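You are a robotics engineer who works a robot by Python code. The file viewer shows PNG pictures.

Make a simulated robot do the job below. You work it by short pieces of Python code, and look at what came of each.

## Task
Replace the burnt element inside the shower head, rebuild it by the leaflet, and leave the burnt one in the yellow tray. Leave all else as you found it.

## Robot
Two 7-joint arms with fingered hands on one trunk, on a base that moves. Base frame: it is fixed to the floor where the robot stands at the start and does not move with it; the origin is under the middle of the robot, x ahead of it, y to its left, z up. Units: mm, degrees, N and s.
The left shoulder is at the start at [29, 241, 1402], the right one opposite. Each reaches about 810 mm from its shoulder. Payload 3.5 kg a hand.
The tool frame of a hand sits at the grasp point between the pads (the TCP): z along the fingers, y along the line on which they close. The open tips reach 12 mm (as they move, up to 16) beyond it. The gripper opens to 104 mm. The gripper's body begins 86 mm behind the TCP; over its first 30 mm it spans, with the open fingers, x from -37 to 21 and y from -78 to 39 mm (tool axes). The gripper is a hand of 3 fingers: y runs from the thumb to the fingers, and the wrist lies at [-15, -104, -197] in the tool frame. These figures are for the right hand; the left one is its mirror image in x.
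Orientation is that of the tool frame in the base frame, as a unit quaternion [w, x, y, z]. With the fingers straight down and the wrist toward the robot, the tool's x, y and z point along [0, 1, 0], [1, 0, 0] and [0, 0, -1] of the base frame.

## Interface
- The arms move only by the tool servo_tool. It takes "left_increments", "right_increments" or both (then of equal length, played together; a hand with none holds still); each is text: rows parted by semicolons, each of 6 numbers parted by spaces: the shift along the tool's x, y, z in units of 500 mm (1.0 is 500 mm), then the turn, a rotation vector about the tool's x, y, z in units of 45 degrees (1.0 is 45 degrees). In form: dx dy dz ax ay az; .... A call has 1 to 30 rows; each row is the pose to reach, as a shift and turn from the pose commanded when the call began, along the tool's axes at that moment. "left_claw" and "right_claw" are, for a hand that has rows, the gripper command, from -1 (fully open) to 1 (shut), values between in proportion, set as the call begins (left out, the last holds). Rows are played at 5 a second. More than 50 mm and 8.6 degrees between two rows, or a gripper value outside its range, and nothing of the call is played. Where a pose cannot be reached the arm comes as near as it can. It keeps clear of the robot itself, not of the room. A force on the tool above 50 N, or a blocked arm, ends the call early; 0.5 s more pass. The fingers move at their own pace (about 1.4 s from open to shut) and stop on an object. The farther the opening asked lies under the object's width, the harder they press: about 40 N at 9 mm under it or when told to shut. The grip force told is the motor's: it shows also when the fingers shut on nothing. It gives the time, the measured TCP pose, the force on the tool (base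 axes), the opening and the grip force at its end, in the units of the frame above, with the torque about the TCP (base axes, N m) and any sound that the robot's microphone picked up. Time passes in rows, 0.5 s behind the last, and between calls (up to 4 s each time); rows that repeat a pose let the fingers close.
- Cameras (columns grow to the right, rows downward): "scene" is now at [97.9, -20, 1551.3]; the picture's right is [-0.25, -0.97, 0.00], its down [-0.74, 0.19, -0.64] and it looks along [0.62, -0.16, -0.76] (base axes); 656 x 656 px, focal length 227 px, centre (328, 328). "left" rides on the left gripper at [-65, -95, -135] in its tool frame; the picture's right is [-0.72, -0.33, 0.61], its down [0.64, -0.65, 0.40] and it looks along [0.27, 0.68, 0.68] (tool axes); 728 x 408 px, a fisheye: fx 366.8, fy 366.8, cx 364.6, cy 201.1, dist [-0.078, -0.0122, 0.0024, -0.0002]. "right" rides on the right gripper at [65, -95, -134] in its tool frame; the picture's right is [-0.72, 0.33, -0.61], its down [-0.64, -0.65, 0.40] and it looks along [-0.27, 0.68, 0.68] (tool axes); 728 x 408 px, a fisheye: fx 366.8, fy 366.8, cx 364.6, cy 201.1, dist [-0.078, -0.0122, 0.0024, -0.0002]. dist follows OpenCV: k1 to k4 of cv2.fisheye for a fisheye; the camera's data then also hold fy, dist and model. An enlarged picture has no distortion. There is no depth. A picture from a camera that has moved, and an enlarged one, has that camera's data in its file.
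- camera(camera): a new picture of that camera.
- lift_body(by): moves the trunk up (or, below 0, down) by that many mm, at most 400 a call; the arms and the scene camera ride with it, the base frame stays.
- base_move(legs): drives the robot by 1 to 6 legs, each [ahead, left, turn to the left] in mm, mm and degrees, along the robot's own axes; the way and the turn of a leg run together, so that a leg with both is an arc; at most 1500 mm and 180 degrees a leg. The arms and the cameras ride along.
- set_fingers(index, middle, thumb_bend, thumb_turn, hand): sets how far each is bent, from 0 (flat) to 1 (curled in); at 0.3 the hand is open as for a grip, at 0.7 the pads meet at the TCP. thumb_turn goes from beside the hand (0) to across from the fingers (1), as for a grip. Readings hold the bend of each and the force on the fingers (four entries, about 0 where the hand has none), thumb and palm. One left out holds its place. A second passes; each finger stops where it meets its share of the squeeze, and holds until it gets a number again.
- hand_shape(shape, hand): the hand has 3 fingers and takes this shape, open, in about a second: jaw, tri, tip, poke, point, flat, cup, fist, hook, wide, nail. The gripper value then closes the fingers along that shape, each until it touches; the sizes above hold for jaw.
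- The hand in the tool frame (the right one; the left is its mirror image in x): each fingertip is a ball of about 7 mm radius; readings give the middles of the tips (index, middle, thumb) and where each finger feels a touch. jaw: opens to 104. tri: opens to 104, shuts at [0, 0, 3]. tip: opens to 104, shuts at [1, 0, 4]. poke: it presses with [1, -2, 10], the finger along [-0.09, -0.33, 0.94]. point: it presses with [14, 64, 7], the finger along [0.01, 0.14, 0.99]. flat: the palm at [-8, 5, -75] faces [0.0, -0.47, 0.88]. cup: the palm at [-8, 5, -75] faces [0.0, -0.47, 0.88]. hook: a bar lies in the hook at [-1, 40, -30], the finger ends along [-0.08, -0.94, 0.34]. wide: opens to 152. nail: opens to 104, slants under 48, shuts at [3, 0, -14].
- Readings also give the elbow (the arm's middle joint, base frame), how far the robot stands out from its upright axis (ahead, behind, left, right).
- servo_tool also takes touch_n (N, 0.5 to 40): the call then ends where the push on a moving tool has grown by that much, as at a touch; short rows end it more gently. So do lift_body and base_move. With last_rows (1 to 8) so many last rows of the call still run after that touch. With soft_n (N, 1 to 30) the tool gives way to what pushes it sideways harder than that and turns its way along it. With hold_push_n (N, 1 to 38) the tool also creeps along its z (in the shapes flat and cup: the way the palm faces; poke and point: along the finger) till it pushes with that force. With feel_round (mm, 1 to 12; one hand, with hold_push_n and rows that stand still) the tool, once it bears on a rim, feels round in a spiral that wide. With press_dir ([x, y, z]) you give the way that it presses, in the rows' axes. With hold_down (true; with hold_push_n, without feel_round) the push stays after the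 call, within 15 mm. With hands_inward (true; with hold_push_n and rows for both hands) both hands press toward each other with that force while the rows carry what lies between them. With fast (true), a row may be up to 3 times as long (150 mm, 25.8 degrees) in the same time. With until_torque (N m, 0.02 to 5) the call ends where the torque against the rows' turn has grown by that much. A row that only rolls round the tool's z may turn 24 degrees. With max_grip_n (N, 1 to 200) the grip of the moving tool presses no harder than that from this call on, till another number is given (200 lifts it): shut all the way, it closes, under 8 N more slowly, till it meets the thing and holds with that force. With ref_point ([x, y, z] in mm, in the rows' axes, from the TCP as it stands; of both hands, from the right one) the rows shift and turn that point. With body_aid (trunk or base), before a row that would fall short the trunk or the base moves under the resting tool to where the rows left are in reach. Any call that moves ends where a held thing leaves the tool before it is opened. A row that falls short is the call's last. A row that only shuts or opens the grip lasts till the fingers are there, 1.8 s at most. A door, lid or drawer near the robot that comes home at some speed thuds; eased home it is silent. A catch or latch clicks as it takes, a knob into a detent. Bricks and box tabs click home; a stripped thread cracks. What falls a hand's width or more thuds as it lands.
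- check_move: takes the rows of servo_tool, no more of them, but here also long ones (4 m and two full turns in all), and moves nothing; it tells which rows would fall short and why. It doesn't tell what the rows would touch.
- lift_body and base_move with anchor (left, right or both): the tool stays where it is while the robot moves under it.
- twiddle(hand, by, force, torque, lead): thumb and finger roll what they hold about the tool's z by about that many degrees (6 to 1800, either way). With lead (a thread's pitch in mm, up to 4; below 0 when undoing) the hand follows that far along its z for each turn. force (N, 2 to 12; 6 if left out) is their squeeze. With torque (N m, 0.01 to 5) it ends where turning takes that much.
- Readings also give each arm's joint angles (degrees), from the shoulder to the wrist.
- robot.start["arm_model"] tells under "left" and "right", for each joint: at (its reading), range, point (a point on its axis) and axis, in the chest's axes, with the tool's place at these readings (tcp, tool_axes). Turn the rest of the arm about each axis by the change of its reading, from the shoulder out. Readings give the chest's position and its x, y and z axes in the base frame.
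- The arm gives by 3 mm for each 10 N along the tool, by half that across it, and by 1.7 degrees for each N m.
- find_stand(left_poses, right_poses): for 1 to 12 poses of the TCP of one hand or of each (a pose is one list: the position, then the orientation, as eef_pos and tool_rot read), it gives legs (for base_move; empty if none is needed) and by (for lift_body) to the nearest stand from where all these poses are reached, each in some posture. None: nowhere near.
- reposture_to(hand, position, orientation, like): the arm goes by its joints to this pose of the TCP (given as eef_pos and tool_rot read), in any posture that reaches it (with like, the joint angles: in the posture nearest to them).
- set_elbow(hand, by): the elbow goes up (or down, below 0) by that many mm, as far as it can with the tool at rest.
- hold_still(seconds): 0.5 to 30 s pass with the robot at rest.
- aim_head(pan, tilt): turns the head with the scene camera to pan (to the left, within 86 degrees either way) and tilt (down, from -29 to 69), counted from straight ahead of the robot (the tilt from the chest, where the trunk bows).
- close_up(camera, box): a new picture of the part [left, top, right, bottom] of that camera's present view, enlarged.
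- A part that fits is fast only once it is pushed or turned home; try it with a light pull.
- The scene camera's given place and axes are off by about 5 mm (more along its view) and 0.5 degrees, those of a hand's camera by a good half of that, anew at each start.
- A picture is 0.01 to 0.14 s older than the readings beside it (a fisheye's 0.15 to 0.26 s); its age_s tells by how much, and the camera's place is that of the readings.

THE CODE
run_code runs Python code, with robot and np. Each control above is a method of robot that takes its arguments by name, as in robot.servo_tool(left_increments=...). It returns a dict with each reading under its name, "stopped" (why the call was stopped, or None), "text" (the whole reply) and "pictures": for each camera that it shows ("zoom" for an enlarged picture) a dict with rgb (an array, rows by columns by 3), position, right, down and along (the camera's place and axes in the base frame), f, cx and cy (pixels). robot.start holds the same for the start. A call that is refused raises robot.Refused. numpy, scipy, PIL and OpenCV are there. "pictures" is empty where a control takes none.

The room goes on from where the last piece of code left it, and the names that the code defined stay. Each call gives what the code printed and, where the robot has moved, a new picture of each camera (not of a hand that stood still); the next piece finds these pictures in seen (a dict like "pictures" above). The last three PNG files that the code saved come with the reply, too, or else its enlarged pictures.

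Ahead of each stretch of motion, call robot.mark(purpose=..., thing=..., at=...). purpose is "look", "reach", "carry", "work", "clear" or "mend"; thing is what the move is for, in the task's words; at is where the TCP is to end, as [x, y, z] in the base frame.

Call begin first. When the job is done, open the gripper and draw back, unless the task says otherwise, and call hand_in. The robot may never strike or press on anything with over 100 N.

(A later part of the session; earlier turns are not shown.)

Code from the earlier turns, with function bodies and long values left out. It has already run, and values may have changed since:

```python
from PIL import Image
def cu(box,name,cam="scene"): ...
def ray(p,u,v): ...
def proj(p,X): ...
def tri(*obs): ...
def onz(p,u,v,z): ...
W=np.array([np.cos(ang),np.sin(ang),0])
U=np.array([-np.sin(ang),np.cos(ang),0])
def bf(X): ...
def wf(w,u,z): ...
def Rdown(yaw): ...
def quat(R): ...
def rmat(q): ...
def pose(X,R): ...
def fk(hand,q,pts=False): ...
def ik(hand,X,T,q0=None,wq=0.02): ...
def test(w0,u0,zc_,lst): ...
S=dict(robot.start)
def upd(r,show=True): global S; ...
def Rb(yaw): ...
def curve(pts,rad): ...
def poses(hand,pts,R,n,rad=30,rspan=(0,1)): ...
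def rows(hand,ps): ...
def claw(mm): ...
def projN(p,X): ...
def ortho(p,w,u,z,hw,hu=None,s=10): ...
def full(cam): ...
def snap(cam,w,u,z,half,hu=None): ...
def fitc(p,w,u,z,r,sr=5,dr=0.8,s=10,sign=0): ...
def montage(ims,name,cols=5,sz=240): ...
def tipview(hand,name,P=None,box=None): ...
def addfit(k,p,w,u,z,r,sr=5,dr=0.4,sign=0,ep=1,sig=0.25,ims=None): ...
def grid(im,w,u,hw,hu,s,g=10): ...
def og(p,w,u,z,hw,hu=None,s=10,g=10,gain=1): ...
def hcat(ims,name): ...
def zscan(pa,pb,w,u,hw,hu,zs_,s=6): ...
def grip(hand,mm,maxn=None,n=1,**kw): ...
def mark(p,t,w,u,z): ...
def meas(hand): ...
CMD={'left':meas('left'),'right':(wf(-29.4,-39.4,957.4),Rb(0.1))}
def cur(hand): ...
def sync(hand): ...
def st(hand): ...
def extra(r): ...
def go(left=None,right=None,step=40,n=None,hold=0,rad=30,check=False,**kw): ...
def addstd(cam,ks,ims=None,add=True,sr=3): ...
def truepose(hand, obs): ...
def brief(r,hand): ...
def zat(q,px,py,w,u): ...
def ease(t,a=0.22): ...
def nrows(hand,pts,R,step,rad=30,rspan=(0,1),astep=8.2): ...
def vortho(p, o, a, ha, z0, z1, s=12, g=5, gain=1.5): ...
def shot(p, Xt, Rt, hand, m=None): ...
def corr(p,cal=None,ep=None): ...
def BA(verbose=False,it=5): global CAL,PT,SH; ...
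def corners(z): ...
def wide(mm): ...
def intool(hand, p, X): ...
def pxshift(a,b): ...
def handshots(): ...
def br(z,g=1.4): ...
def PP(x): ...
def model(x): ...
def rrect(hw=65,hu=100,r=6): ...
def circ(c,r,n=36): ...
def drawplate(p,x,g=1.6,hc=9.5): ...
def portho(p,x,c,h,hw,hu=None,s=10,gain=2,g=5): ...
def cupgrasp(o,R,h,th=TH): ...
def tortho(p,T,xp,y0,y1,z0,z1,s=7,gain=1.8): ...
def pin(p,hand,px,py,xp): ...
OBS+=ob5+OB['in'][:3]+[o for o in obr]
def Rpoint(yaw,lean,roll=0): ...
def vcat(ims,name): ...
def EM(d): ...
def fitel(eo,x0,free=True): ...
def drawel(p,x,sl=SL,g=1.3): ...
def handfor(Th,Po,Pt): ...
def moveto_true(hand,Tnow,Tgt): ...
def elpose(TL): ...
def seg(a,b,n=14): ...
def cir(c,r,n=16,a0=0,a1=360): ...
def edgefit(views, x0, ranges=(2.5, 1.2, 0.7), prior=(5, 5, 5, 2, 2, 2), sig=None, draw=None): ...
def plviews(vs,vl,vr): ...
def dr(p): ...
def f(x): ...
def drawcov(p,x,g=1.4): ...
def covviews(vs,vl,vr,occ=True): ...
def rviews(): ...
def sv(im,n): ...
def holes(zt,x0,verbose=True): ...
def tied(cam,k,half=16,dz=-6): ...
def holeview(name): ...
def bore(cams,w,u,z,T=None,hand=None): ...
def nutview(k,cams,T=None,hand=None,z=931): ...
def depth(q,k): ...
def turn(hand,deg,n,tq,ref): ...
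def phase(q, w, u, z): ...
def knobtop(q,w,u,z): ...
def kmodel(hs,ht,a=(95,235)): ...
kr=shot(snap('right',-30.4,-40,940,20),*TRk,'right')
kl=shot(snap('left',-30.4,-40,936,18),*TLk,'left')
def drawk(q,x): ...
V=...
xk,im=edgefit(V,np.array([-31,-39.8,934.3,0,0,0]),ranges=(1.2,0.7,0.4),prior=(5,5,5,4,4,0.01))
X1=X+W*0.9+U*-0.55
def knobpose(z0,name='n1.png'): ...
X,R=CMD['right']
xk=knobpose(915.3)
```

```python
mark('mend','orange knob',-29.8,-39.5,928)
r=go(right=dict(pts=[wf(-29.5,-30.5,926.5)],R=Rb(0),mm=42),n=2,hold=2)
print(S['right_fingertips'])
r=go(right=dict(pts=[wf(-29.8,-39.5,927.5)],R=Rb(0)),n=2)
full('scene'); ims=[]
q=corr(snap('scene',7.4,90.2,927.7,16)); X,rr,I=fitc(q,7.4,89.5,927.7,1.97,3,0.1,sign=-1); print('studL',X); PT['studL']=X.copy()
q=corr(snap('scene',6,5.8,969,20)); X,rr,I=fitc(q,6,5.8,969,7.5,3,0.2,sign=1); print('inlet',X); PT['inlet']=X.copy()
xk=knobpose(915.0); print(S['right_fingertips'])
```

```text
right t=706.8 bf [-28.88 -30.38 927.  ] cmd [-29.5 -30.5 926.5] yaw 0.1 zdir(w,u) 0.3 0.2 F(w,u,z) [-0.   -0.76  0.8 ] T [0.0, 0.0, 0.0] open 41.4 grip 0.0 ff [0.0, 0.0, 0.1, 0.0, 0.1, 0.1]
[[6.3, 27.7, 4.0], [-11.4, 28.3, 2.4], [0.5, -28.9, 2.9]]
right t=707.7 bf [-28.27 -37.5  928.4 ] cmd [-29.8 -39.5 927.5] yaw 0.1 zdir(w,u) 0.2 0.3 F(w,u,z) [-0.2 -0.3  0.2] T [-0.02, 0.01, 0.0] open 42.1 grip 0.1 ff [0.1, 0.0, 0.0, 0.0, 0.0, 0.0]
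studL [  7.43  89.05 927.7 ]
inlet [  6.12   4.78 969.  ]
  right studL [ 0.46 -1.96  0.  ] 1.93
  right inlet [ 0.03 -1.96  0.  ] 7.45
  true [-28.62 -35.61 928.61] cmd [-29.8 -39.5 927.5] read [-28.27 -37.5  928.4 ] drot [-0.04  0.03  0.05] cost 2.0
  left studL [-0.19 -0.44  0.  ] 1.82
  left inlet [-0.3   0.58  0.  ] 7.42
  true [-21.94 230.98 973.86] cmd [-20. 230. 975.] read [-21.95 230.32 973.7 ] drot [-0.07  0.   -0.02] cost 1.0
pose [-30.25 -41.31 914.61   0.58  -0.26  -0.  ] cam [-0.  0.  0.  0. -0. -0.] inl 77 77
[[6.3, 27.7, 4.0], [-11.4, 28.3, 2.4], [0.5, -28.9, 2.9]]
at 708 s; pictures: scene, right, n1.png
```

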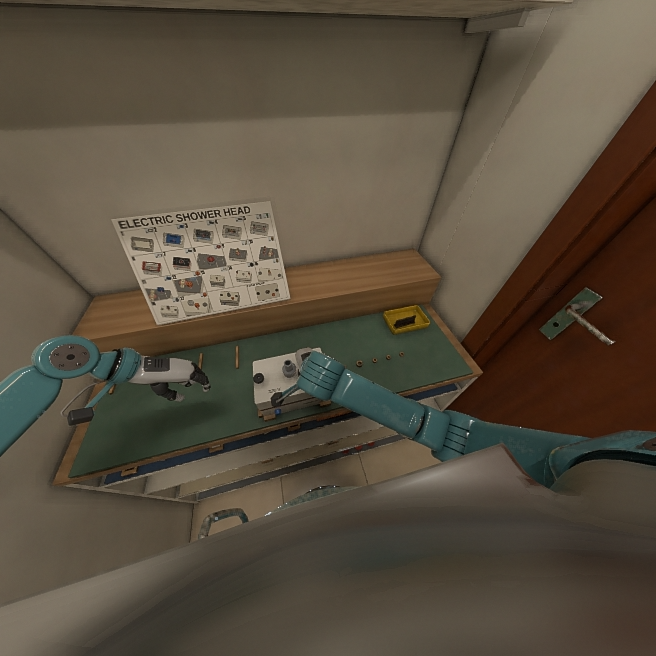

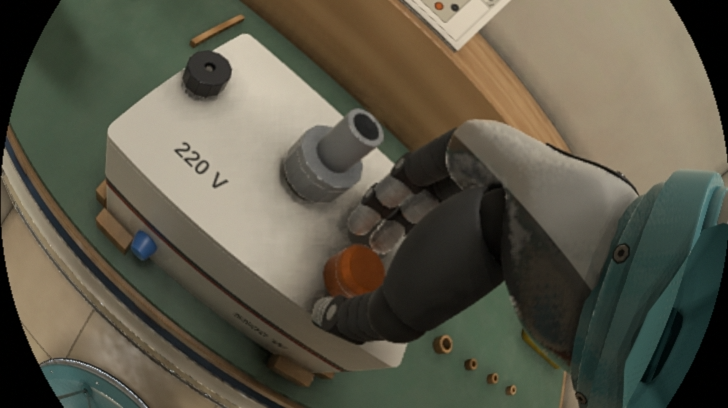

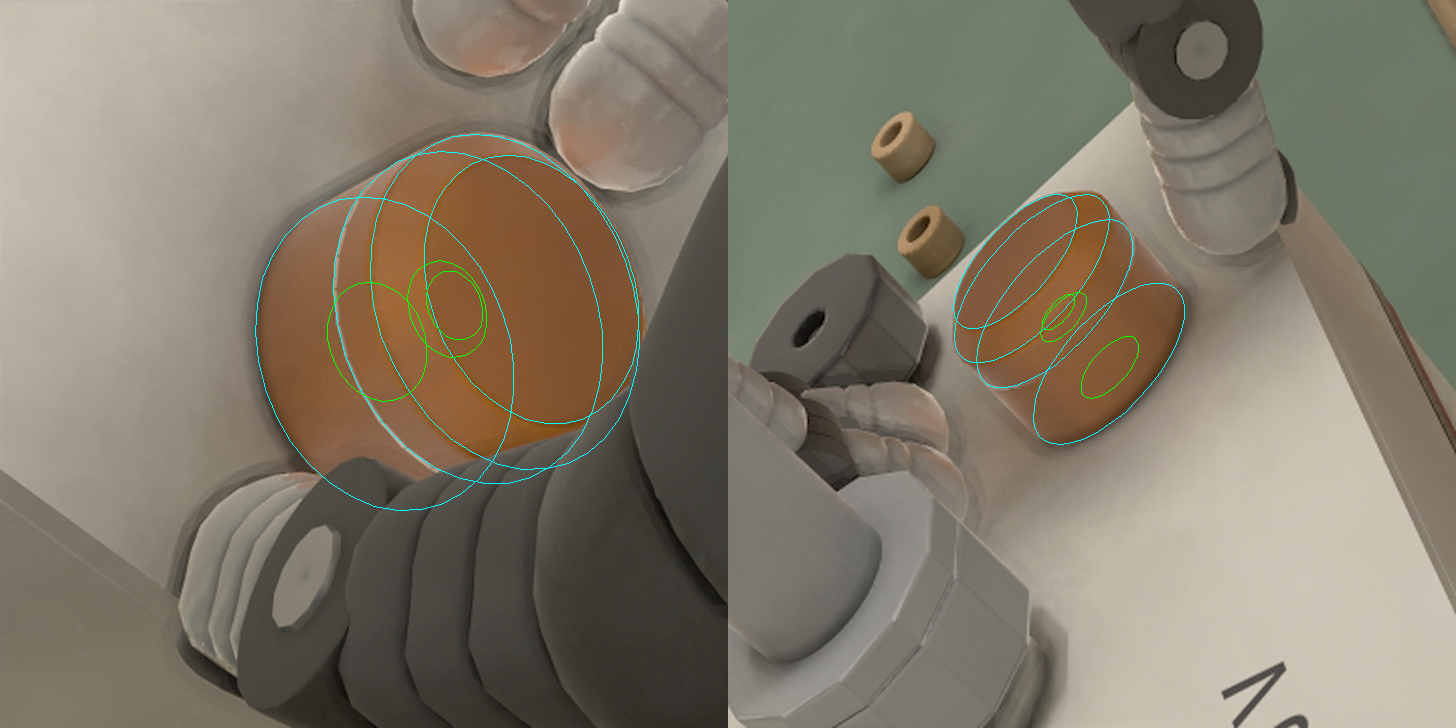

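```python
mark('work','orange knob',-30.6,-44.2,930)
X,R=CMD['right']
r=go(right=dict(pts=[X+W*-0.8+U*-4.7],R=R),n=1)
r=grip('right',0,6,n=2)
X,R=CMD['right']
r=go(right=dict(pts=[X+[0,0,2.6]],R=R),n=2,hold=2); print(S['right_fingertips'],S.get('right_mean force'))
xk=knobpose(915.0)
```

```text
right t=708.2 bf [-30.44 -43.95 927.3 ] cmd [-30.6 -44.2 927.5] yaw 0.1 zdir(w,u) 0.3 0.4 F(w,u,z) [-0.79  0.32  0.4 ] T [-0.01, 0.01, 0.0] open 42.1 grip 0.1 ff [0.0, 0.1, 0.0, 0.0, 0.0, 0.0]
  > right_touch: [[3.8, 13.8, 4.3], [-8.3, 11.0, 2.7], [0.0, -12.8, 3.8]]
right t=710.0 bf [-31.09 -43.68 926.9 ] cmd [-30.6 -44.2 927.5] yaw 0.1 zdir(w,u) 0.2 0.3 F(w,u,z) [-1.64  0.29 -0.2 ] T [-0.01, -0.01, 0.01] open 22.2 grip 5.0 ff [2.3, 1.1, 0.0, 0.0, 4.6, 0.0]
  tips [[6.5, 18.5, 4.1], [-11.0, 15.4, 3.1], [-0.2, -18.7, 3.1]]
  > right_touch: [[3.6, 13.9, 2.5], [-7.1, 11.0, 3.6], [0.3, -13.8, 3.7]]
right t=711.0 bf [-31.28 -43.76 929.6 ] cmd [-30.6 -44.2 930.1] yaw 0.1 zdir(w,u) 0.1 0.2 F(w,u,z) [-1.76  0.56 -4.5 ] T [-0.02, -0.01, 0.04] open 18.6 grip 5.9 ff [3.7, 2.0, 0.0, 0.0, 5.5, 0.0]
[[5.8, 19.0, 3.6], [-10.7, 15.9, 4.6], [-0.2, -18.7, 3.1]] [-1.63, 1.24, -3.1]
  right studL [ 0.26 -1.22  0.  ] 1.92
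  right inlet [-0.15 -1.17  0.  ] 7.45
  true [-31.47 -42.63 929.83] cmd [-30.6 -44.2 930.1] read [-31.28 -43.76 929.6 ] drot [-0.03  0.02  0.05] cost 1.0
  left studL [-0.14 -0.49  0.  ] 1.8
  left inlet [-0.25  0.58  0.  ] 7.41
  true [-21.84 230.97 973.86] cmd [-20. 230. 975.] read [-21.82 230.26 973.7 ] drot [-0.07  0.   -0.02] cost 1.1
pose [-30.51 -41.06 914.75   0.57   0.01  -0.  ] cam [-0.2 -0.1  0.1  0.2  0.1 -0.1] inl 72 74
at 711 s; pictures: scene, right, n1.png
```

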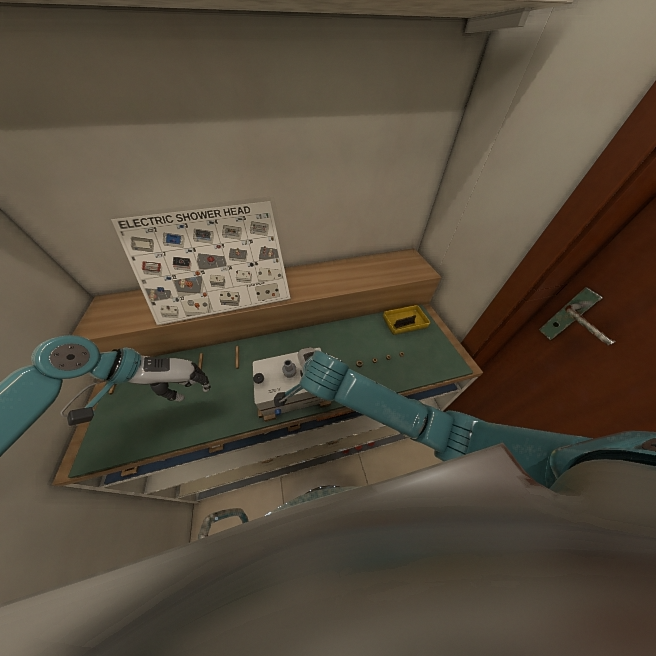

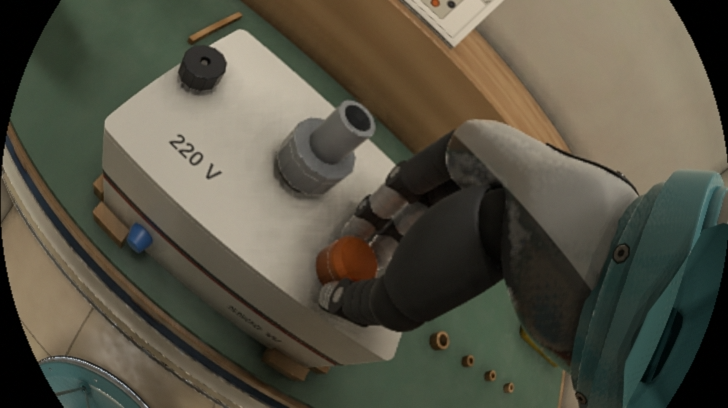

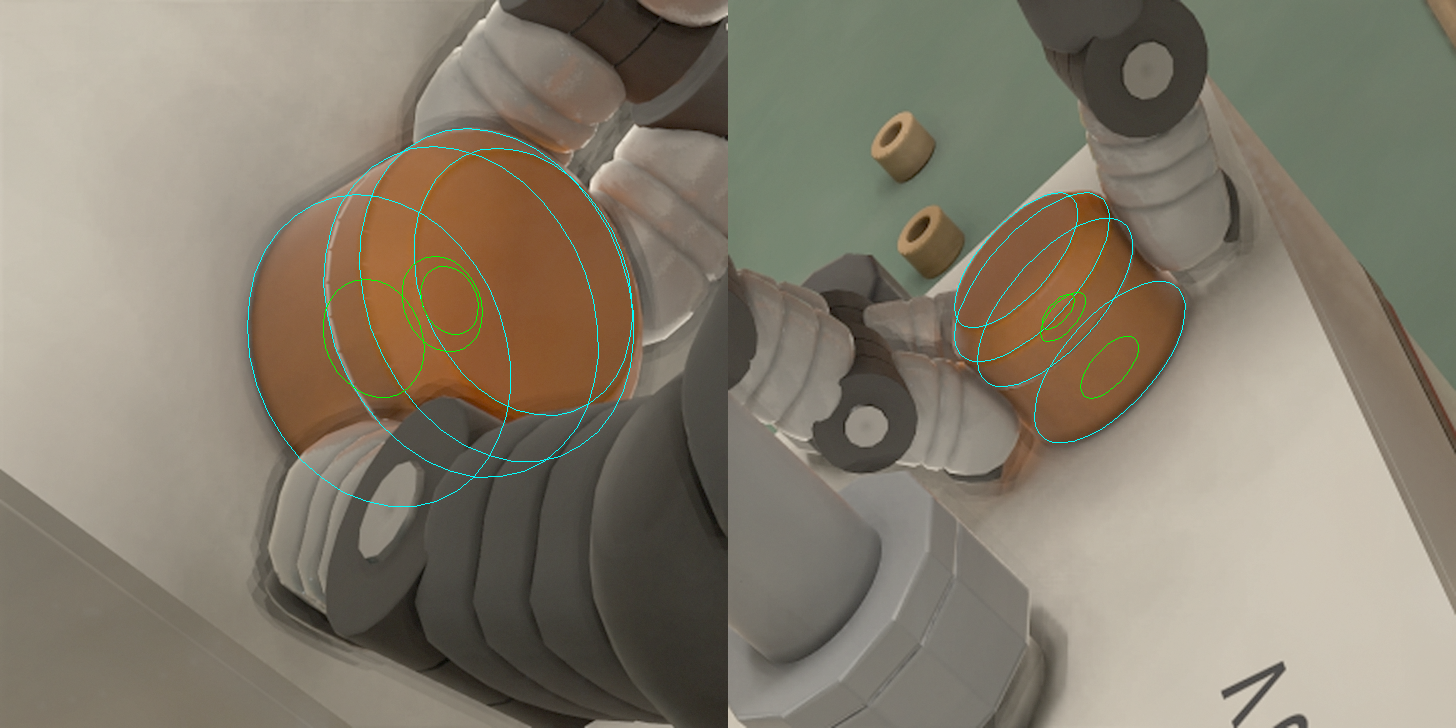

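```python
mark('clear','orange knob',-50,-235,990)
r=grip('right',42)
X,R=CMD['right']
r=go(right=dict(pts=[X+[0,0,55],wf(-50,-235,990)],R=Rb(30),rspan=(0.3,1)),step=28,rad=20)
full('scene'); full('left'); full('right')
hcat([br(snap('scene',6,4,890,85,115),1.5),br(snap('right',6,-50,890,70,60),1.5)],'f1.png')
hcat([br(snap('left',6,50,890,70,70),1.5),br(snap('scene',178,-460,825,75,75),1.5)],'f2.png')
for c,k in (('scene','studR'),('right','studR'),('scene','studL')):
    try: print(c,k,depth(corr(snap(c,*PT[k],14)),k)[:3])
    except Exception as e: print(c,k,e)
```

```text
right t=712.7 bf [-31.09 -43.68 929.7 ] cmd [-30.6 -44.2 930.1] yaw 0.1 zdir(w,u) 0.3 0.4 F(w,u,z) [ 0.12  0.49 -1.  ] T [-0.01, 0.01, 0.03] open 39.8 grip 0.0 ff [0.1, 0.0, 0.1, 0.0, 0.0, 0.0]
  tips [[5.9, 28.2, 3.3], [-11.3, 27.9, 4.3], [0.0, -30.0, 2.1]]
right t=715.2 bf [ -48.55 -234.49  991.7 ] cmd [ -50. -235.  990.] yaw 30.2 zdir(w,u) 0.3 0.3 F(w,u,z) [ 0.23 -0.55  0.2 ] T [0.02, -0.01, 0.0] open 40.2 grip 0.2 ff [0.0, 0.0, 0.0, 0.0, 0.0, 0.0]
scene studR (np.float64(1.5423695920387384), array([ 0.93, -0.18]), array([ 0.6 , -0.12]))
right studR (np.float64(-1.4249840321905565), array([-0.25, -2.3 ]), array([0.9 , 0.73]))
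scene studL (np.float64(1.4577565535619033), array([0.88, 0.26]), array([0.6 , 0.19]))
at 715 s; pictures: scene, right, f1.png, f2.png
```

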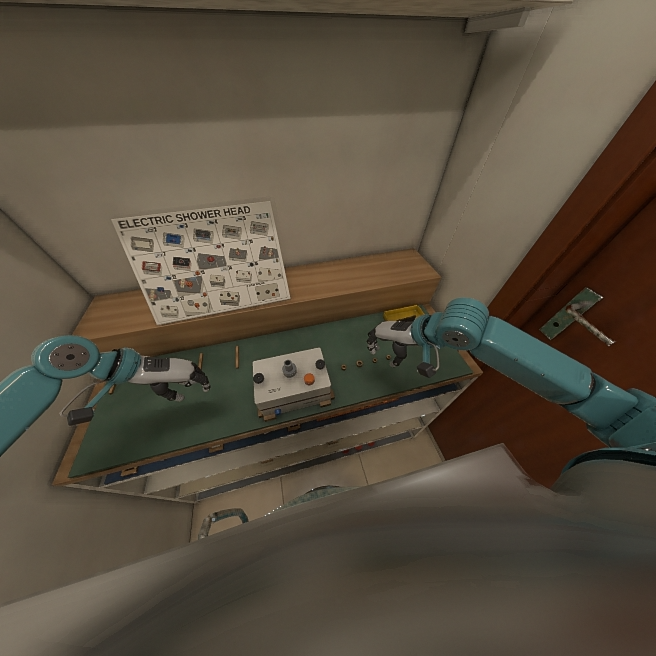

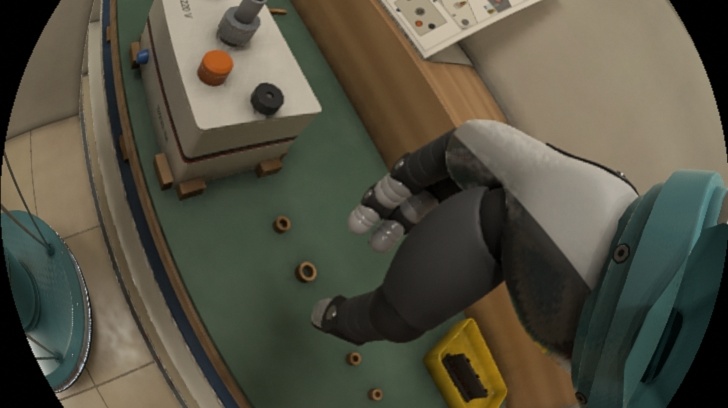

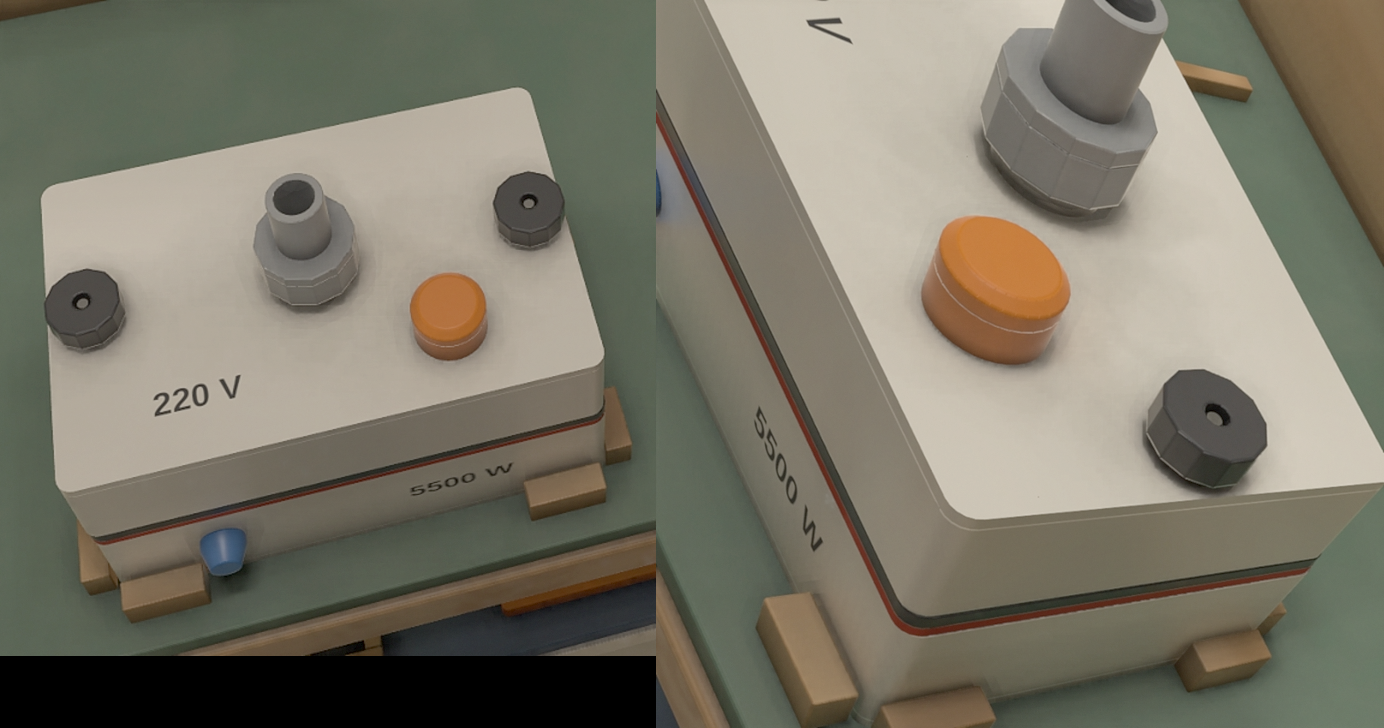

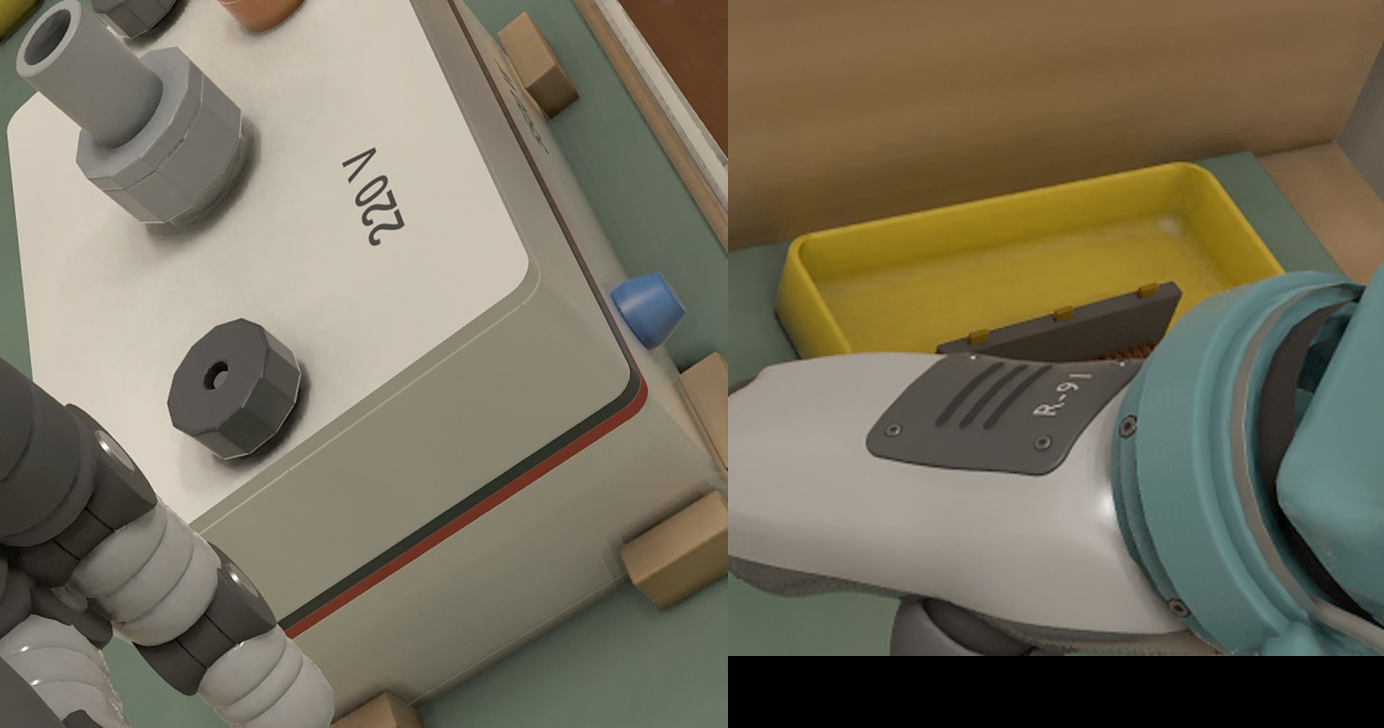

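```python
ims=[]
for o in OBS:
    if isinstance(o[0],str) and o[0]=='inlet':
        try: q=corr(o[1],ep=o[5])
        except Exception: q=corr(o[1])
        ims.append((o[1]['cam'],br(dict(rgb=ortho(q,6.2,5,942,26,26,8)),1.5)))
ims=ims[:4]
for c in ('scene','left'):
    ims.append(('now '+c,br(dict(rgb=ortho(corr(snap(c,6,5,942,30)),6.1,4.8,942,26,26,8)),1.5)))
montage(ims,'f3.png',cols=3,sz=416)
z=robot.close_up(camera='right',box=[410,300,520,408])['pictures']['zoom']
hcat([br(z,1.5),Image.fromarray(robot.start['pictures']['scene']['rgb'])],'f4.png')
```

```text
at 715 s; pictures: f3.png, f4.png
```

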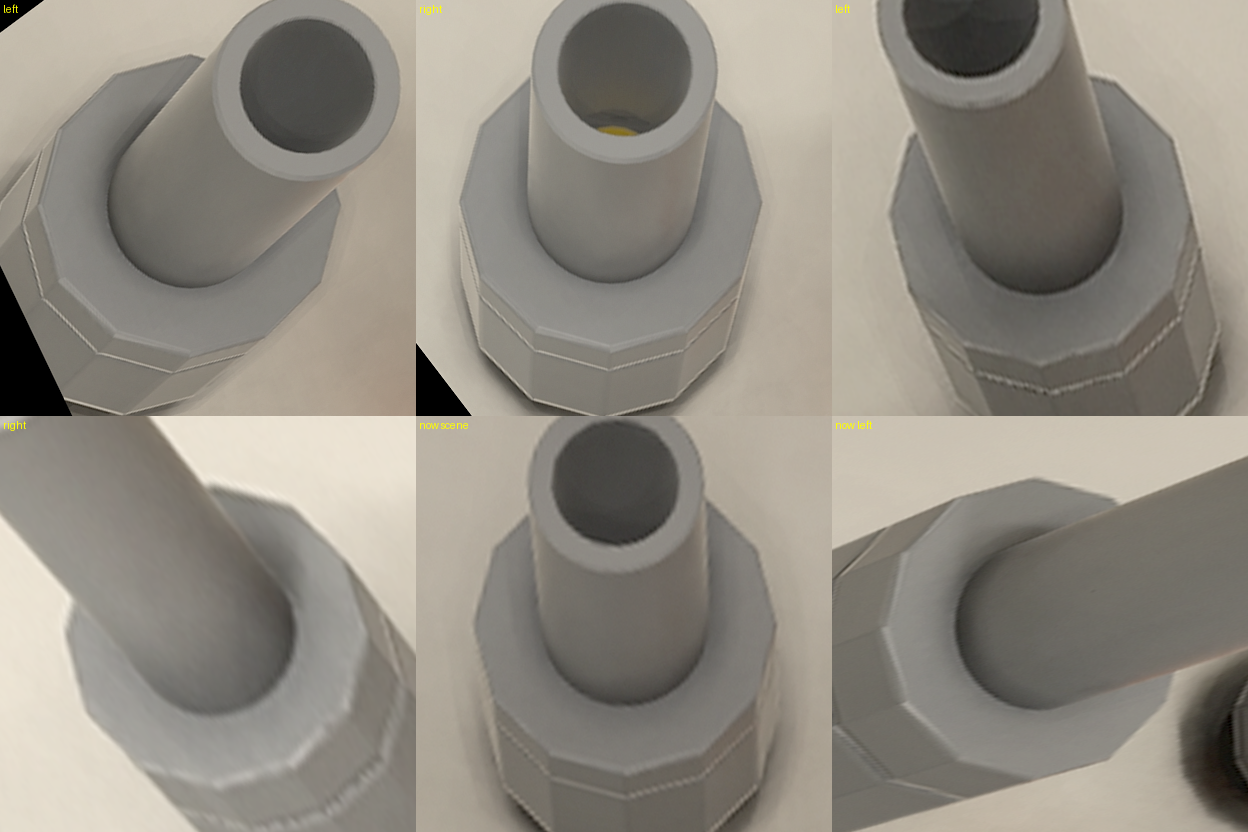

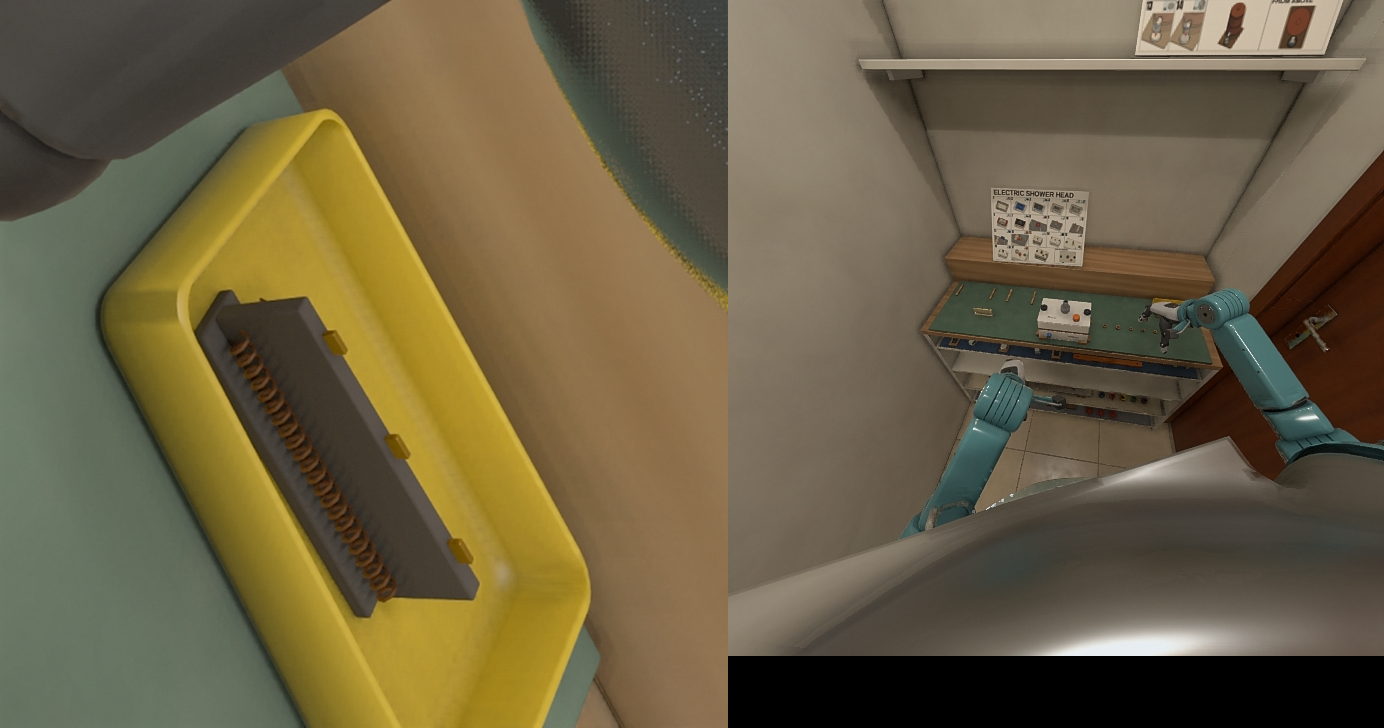

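```python
mark('clear','shower head',-90,-250,1010)
r=go(left=dict(pts=[wf(-70,255,1000)],R=Rb(-70),mm=104),right=dict(pts=[wf(-90,-250,1010)],R=Rb(30),mm=104),n=5)
full('scene'); br(snap('scene',6,4,890,85,115),1.5).save('f1.png')
```

```text
left t=716.7 bf [-70.97 255.26 998.8 ] cmd [ -70.  255. 1000.] yaw -70.0 zdir(w,u) -0.1 -0.3 F(w,u,z) [-0.12  0.28  0.5 ] T [0.01, -0.01, 0.0] open 98.4 grip 0.1 ff [0.0, 0.0, 0.1, 0.0, 0.1, 0.0]
right t=716.7 bf [ -91.06 -249.99 1010.  ] cmd [ -90. -250. 1010.] yaw 30.0 zdir(w,u) 0.3 0.3 F(w,u,z) [ 0.02 -0.32 -0.5 ] T [-0.04, 0.02, -0.03] open 101.4 grip 0.1 ff [0.0, 0.1, 0.0, 0.0, 0.1, 0.1]
at 717 s; pictures: scene, right, left, f1.png
```

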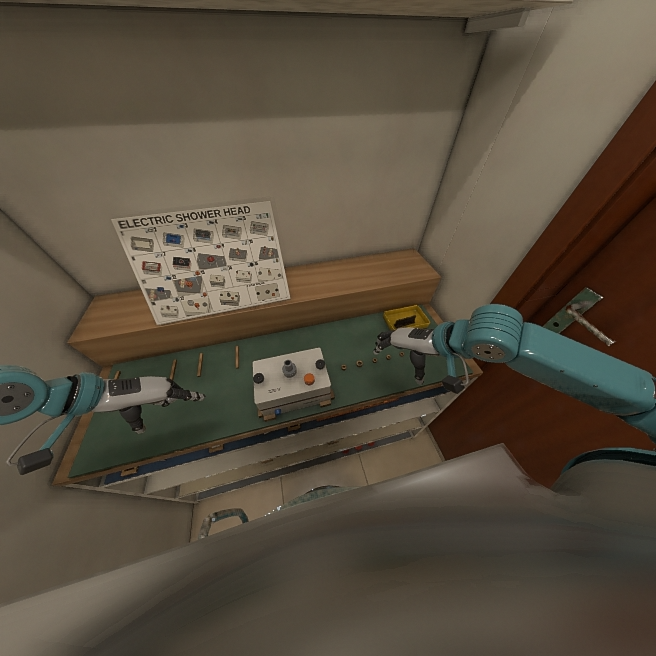

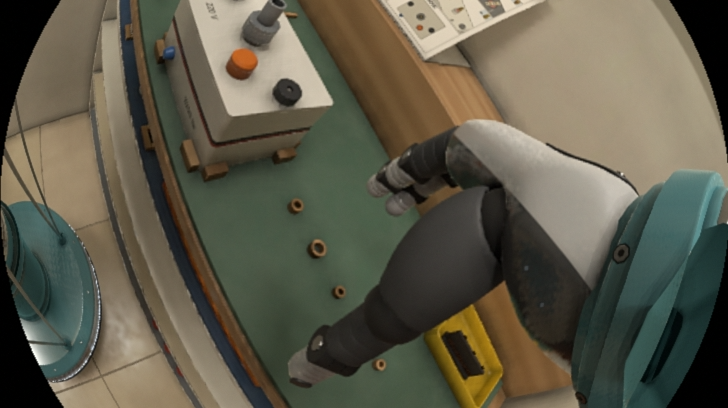

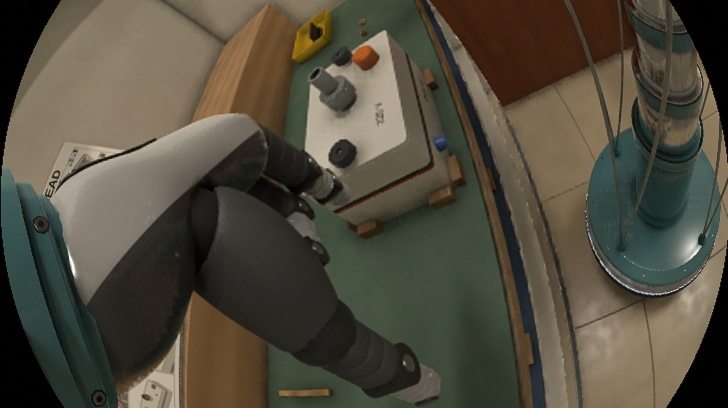

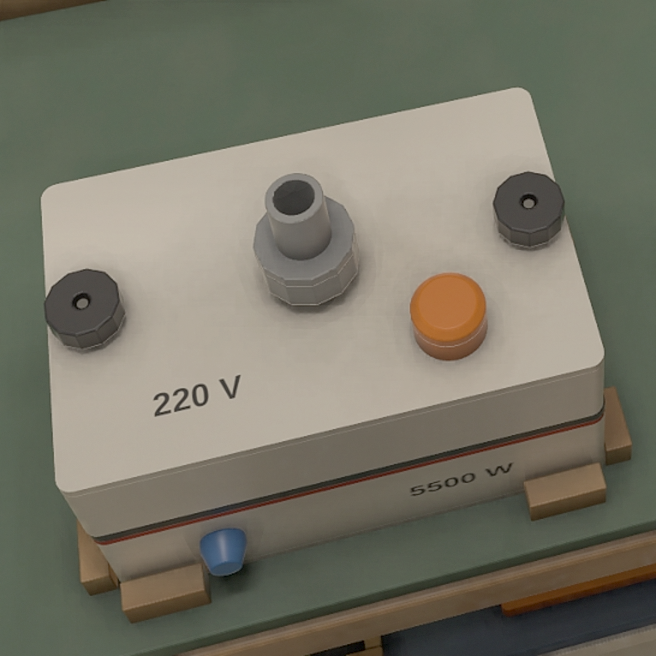

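Request:
hand_in()

```text
Handed in.
```

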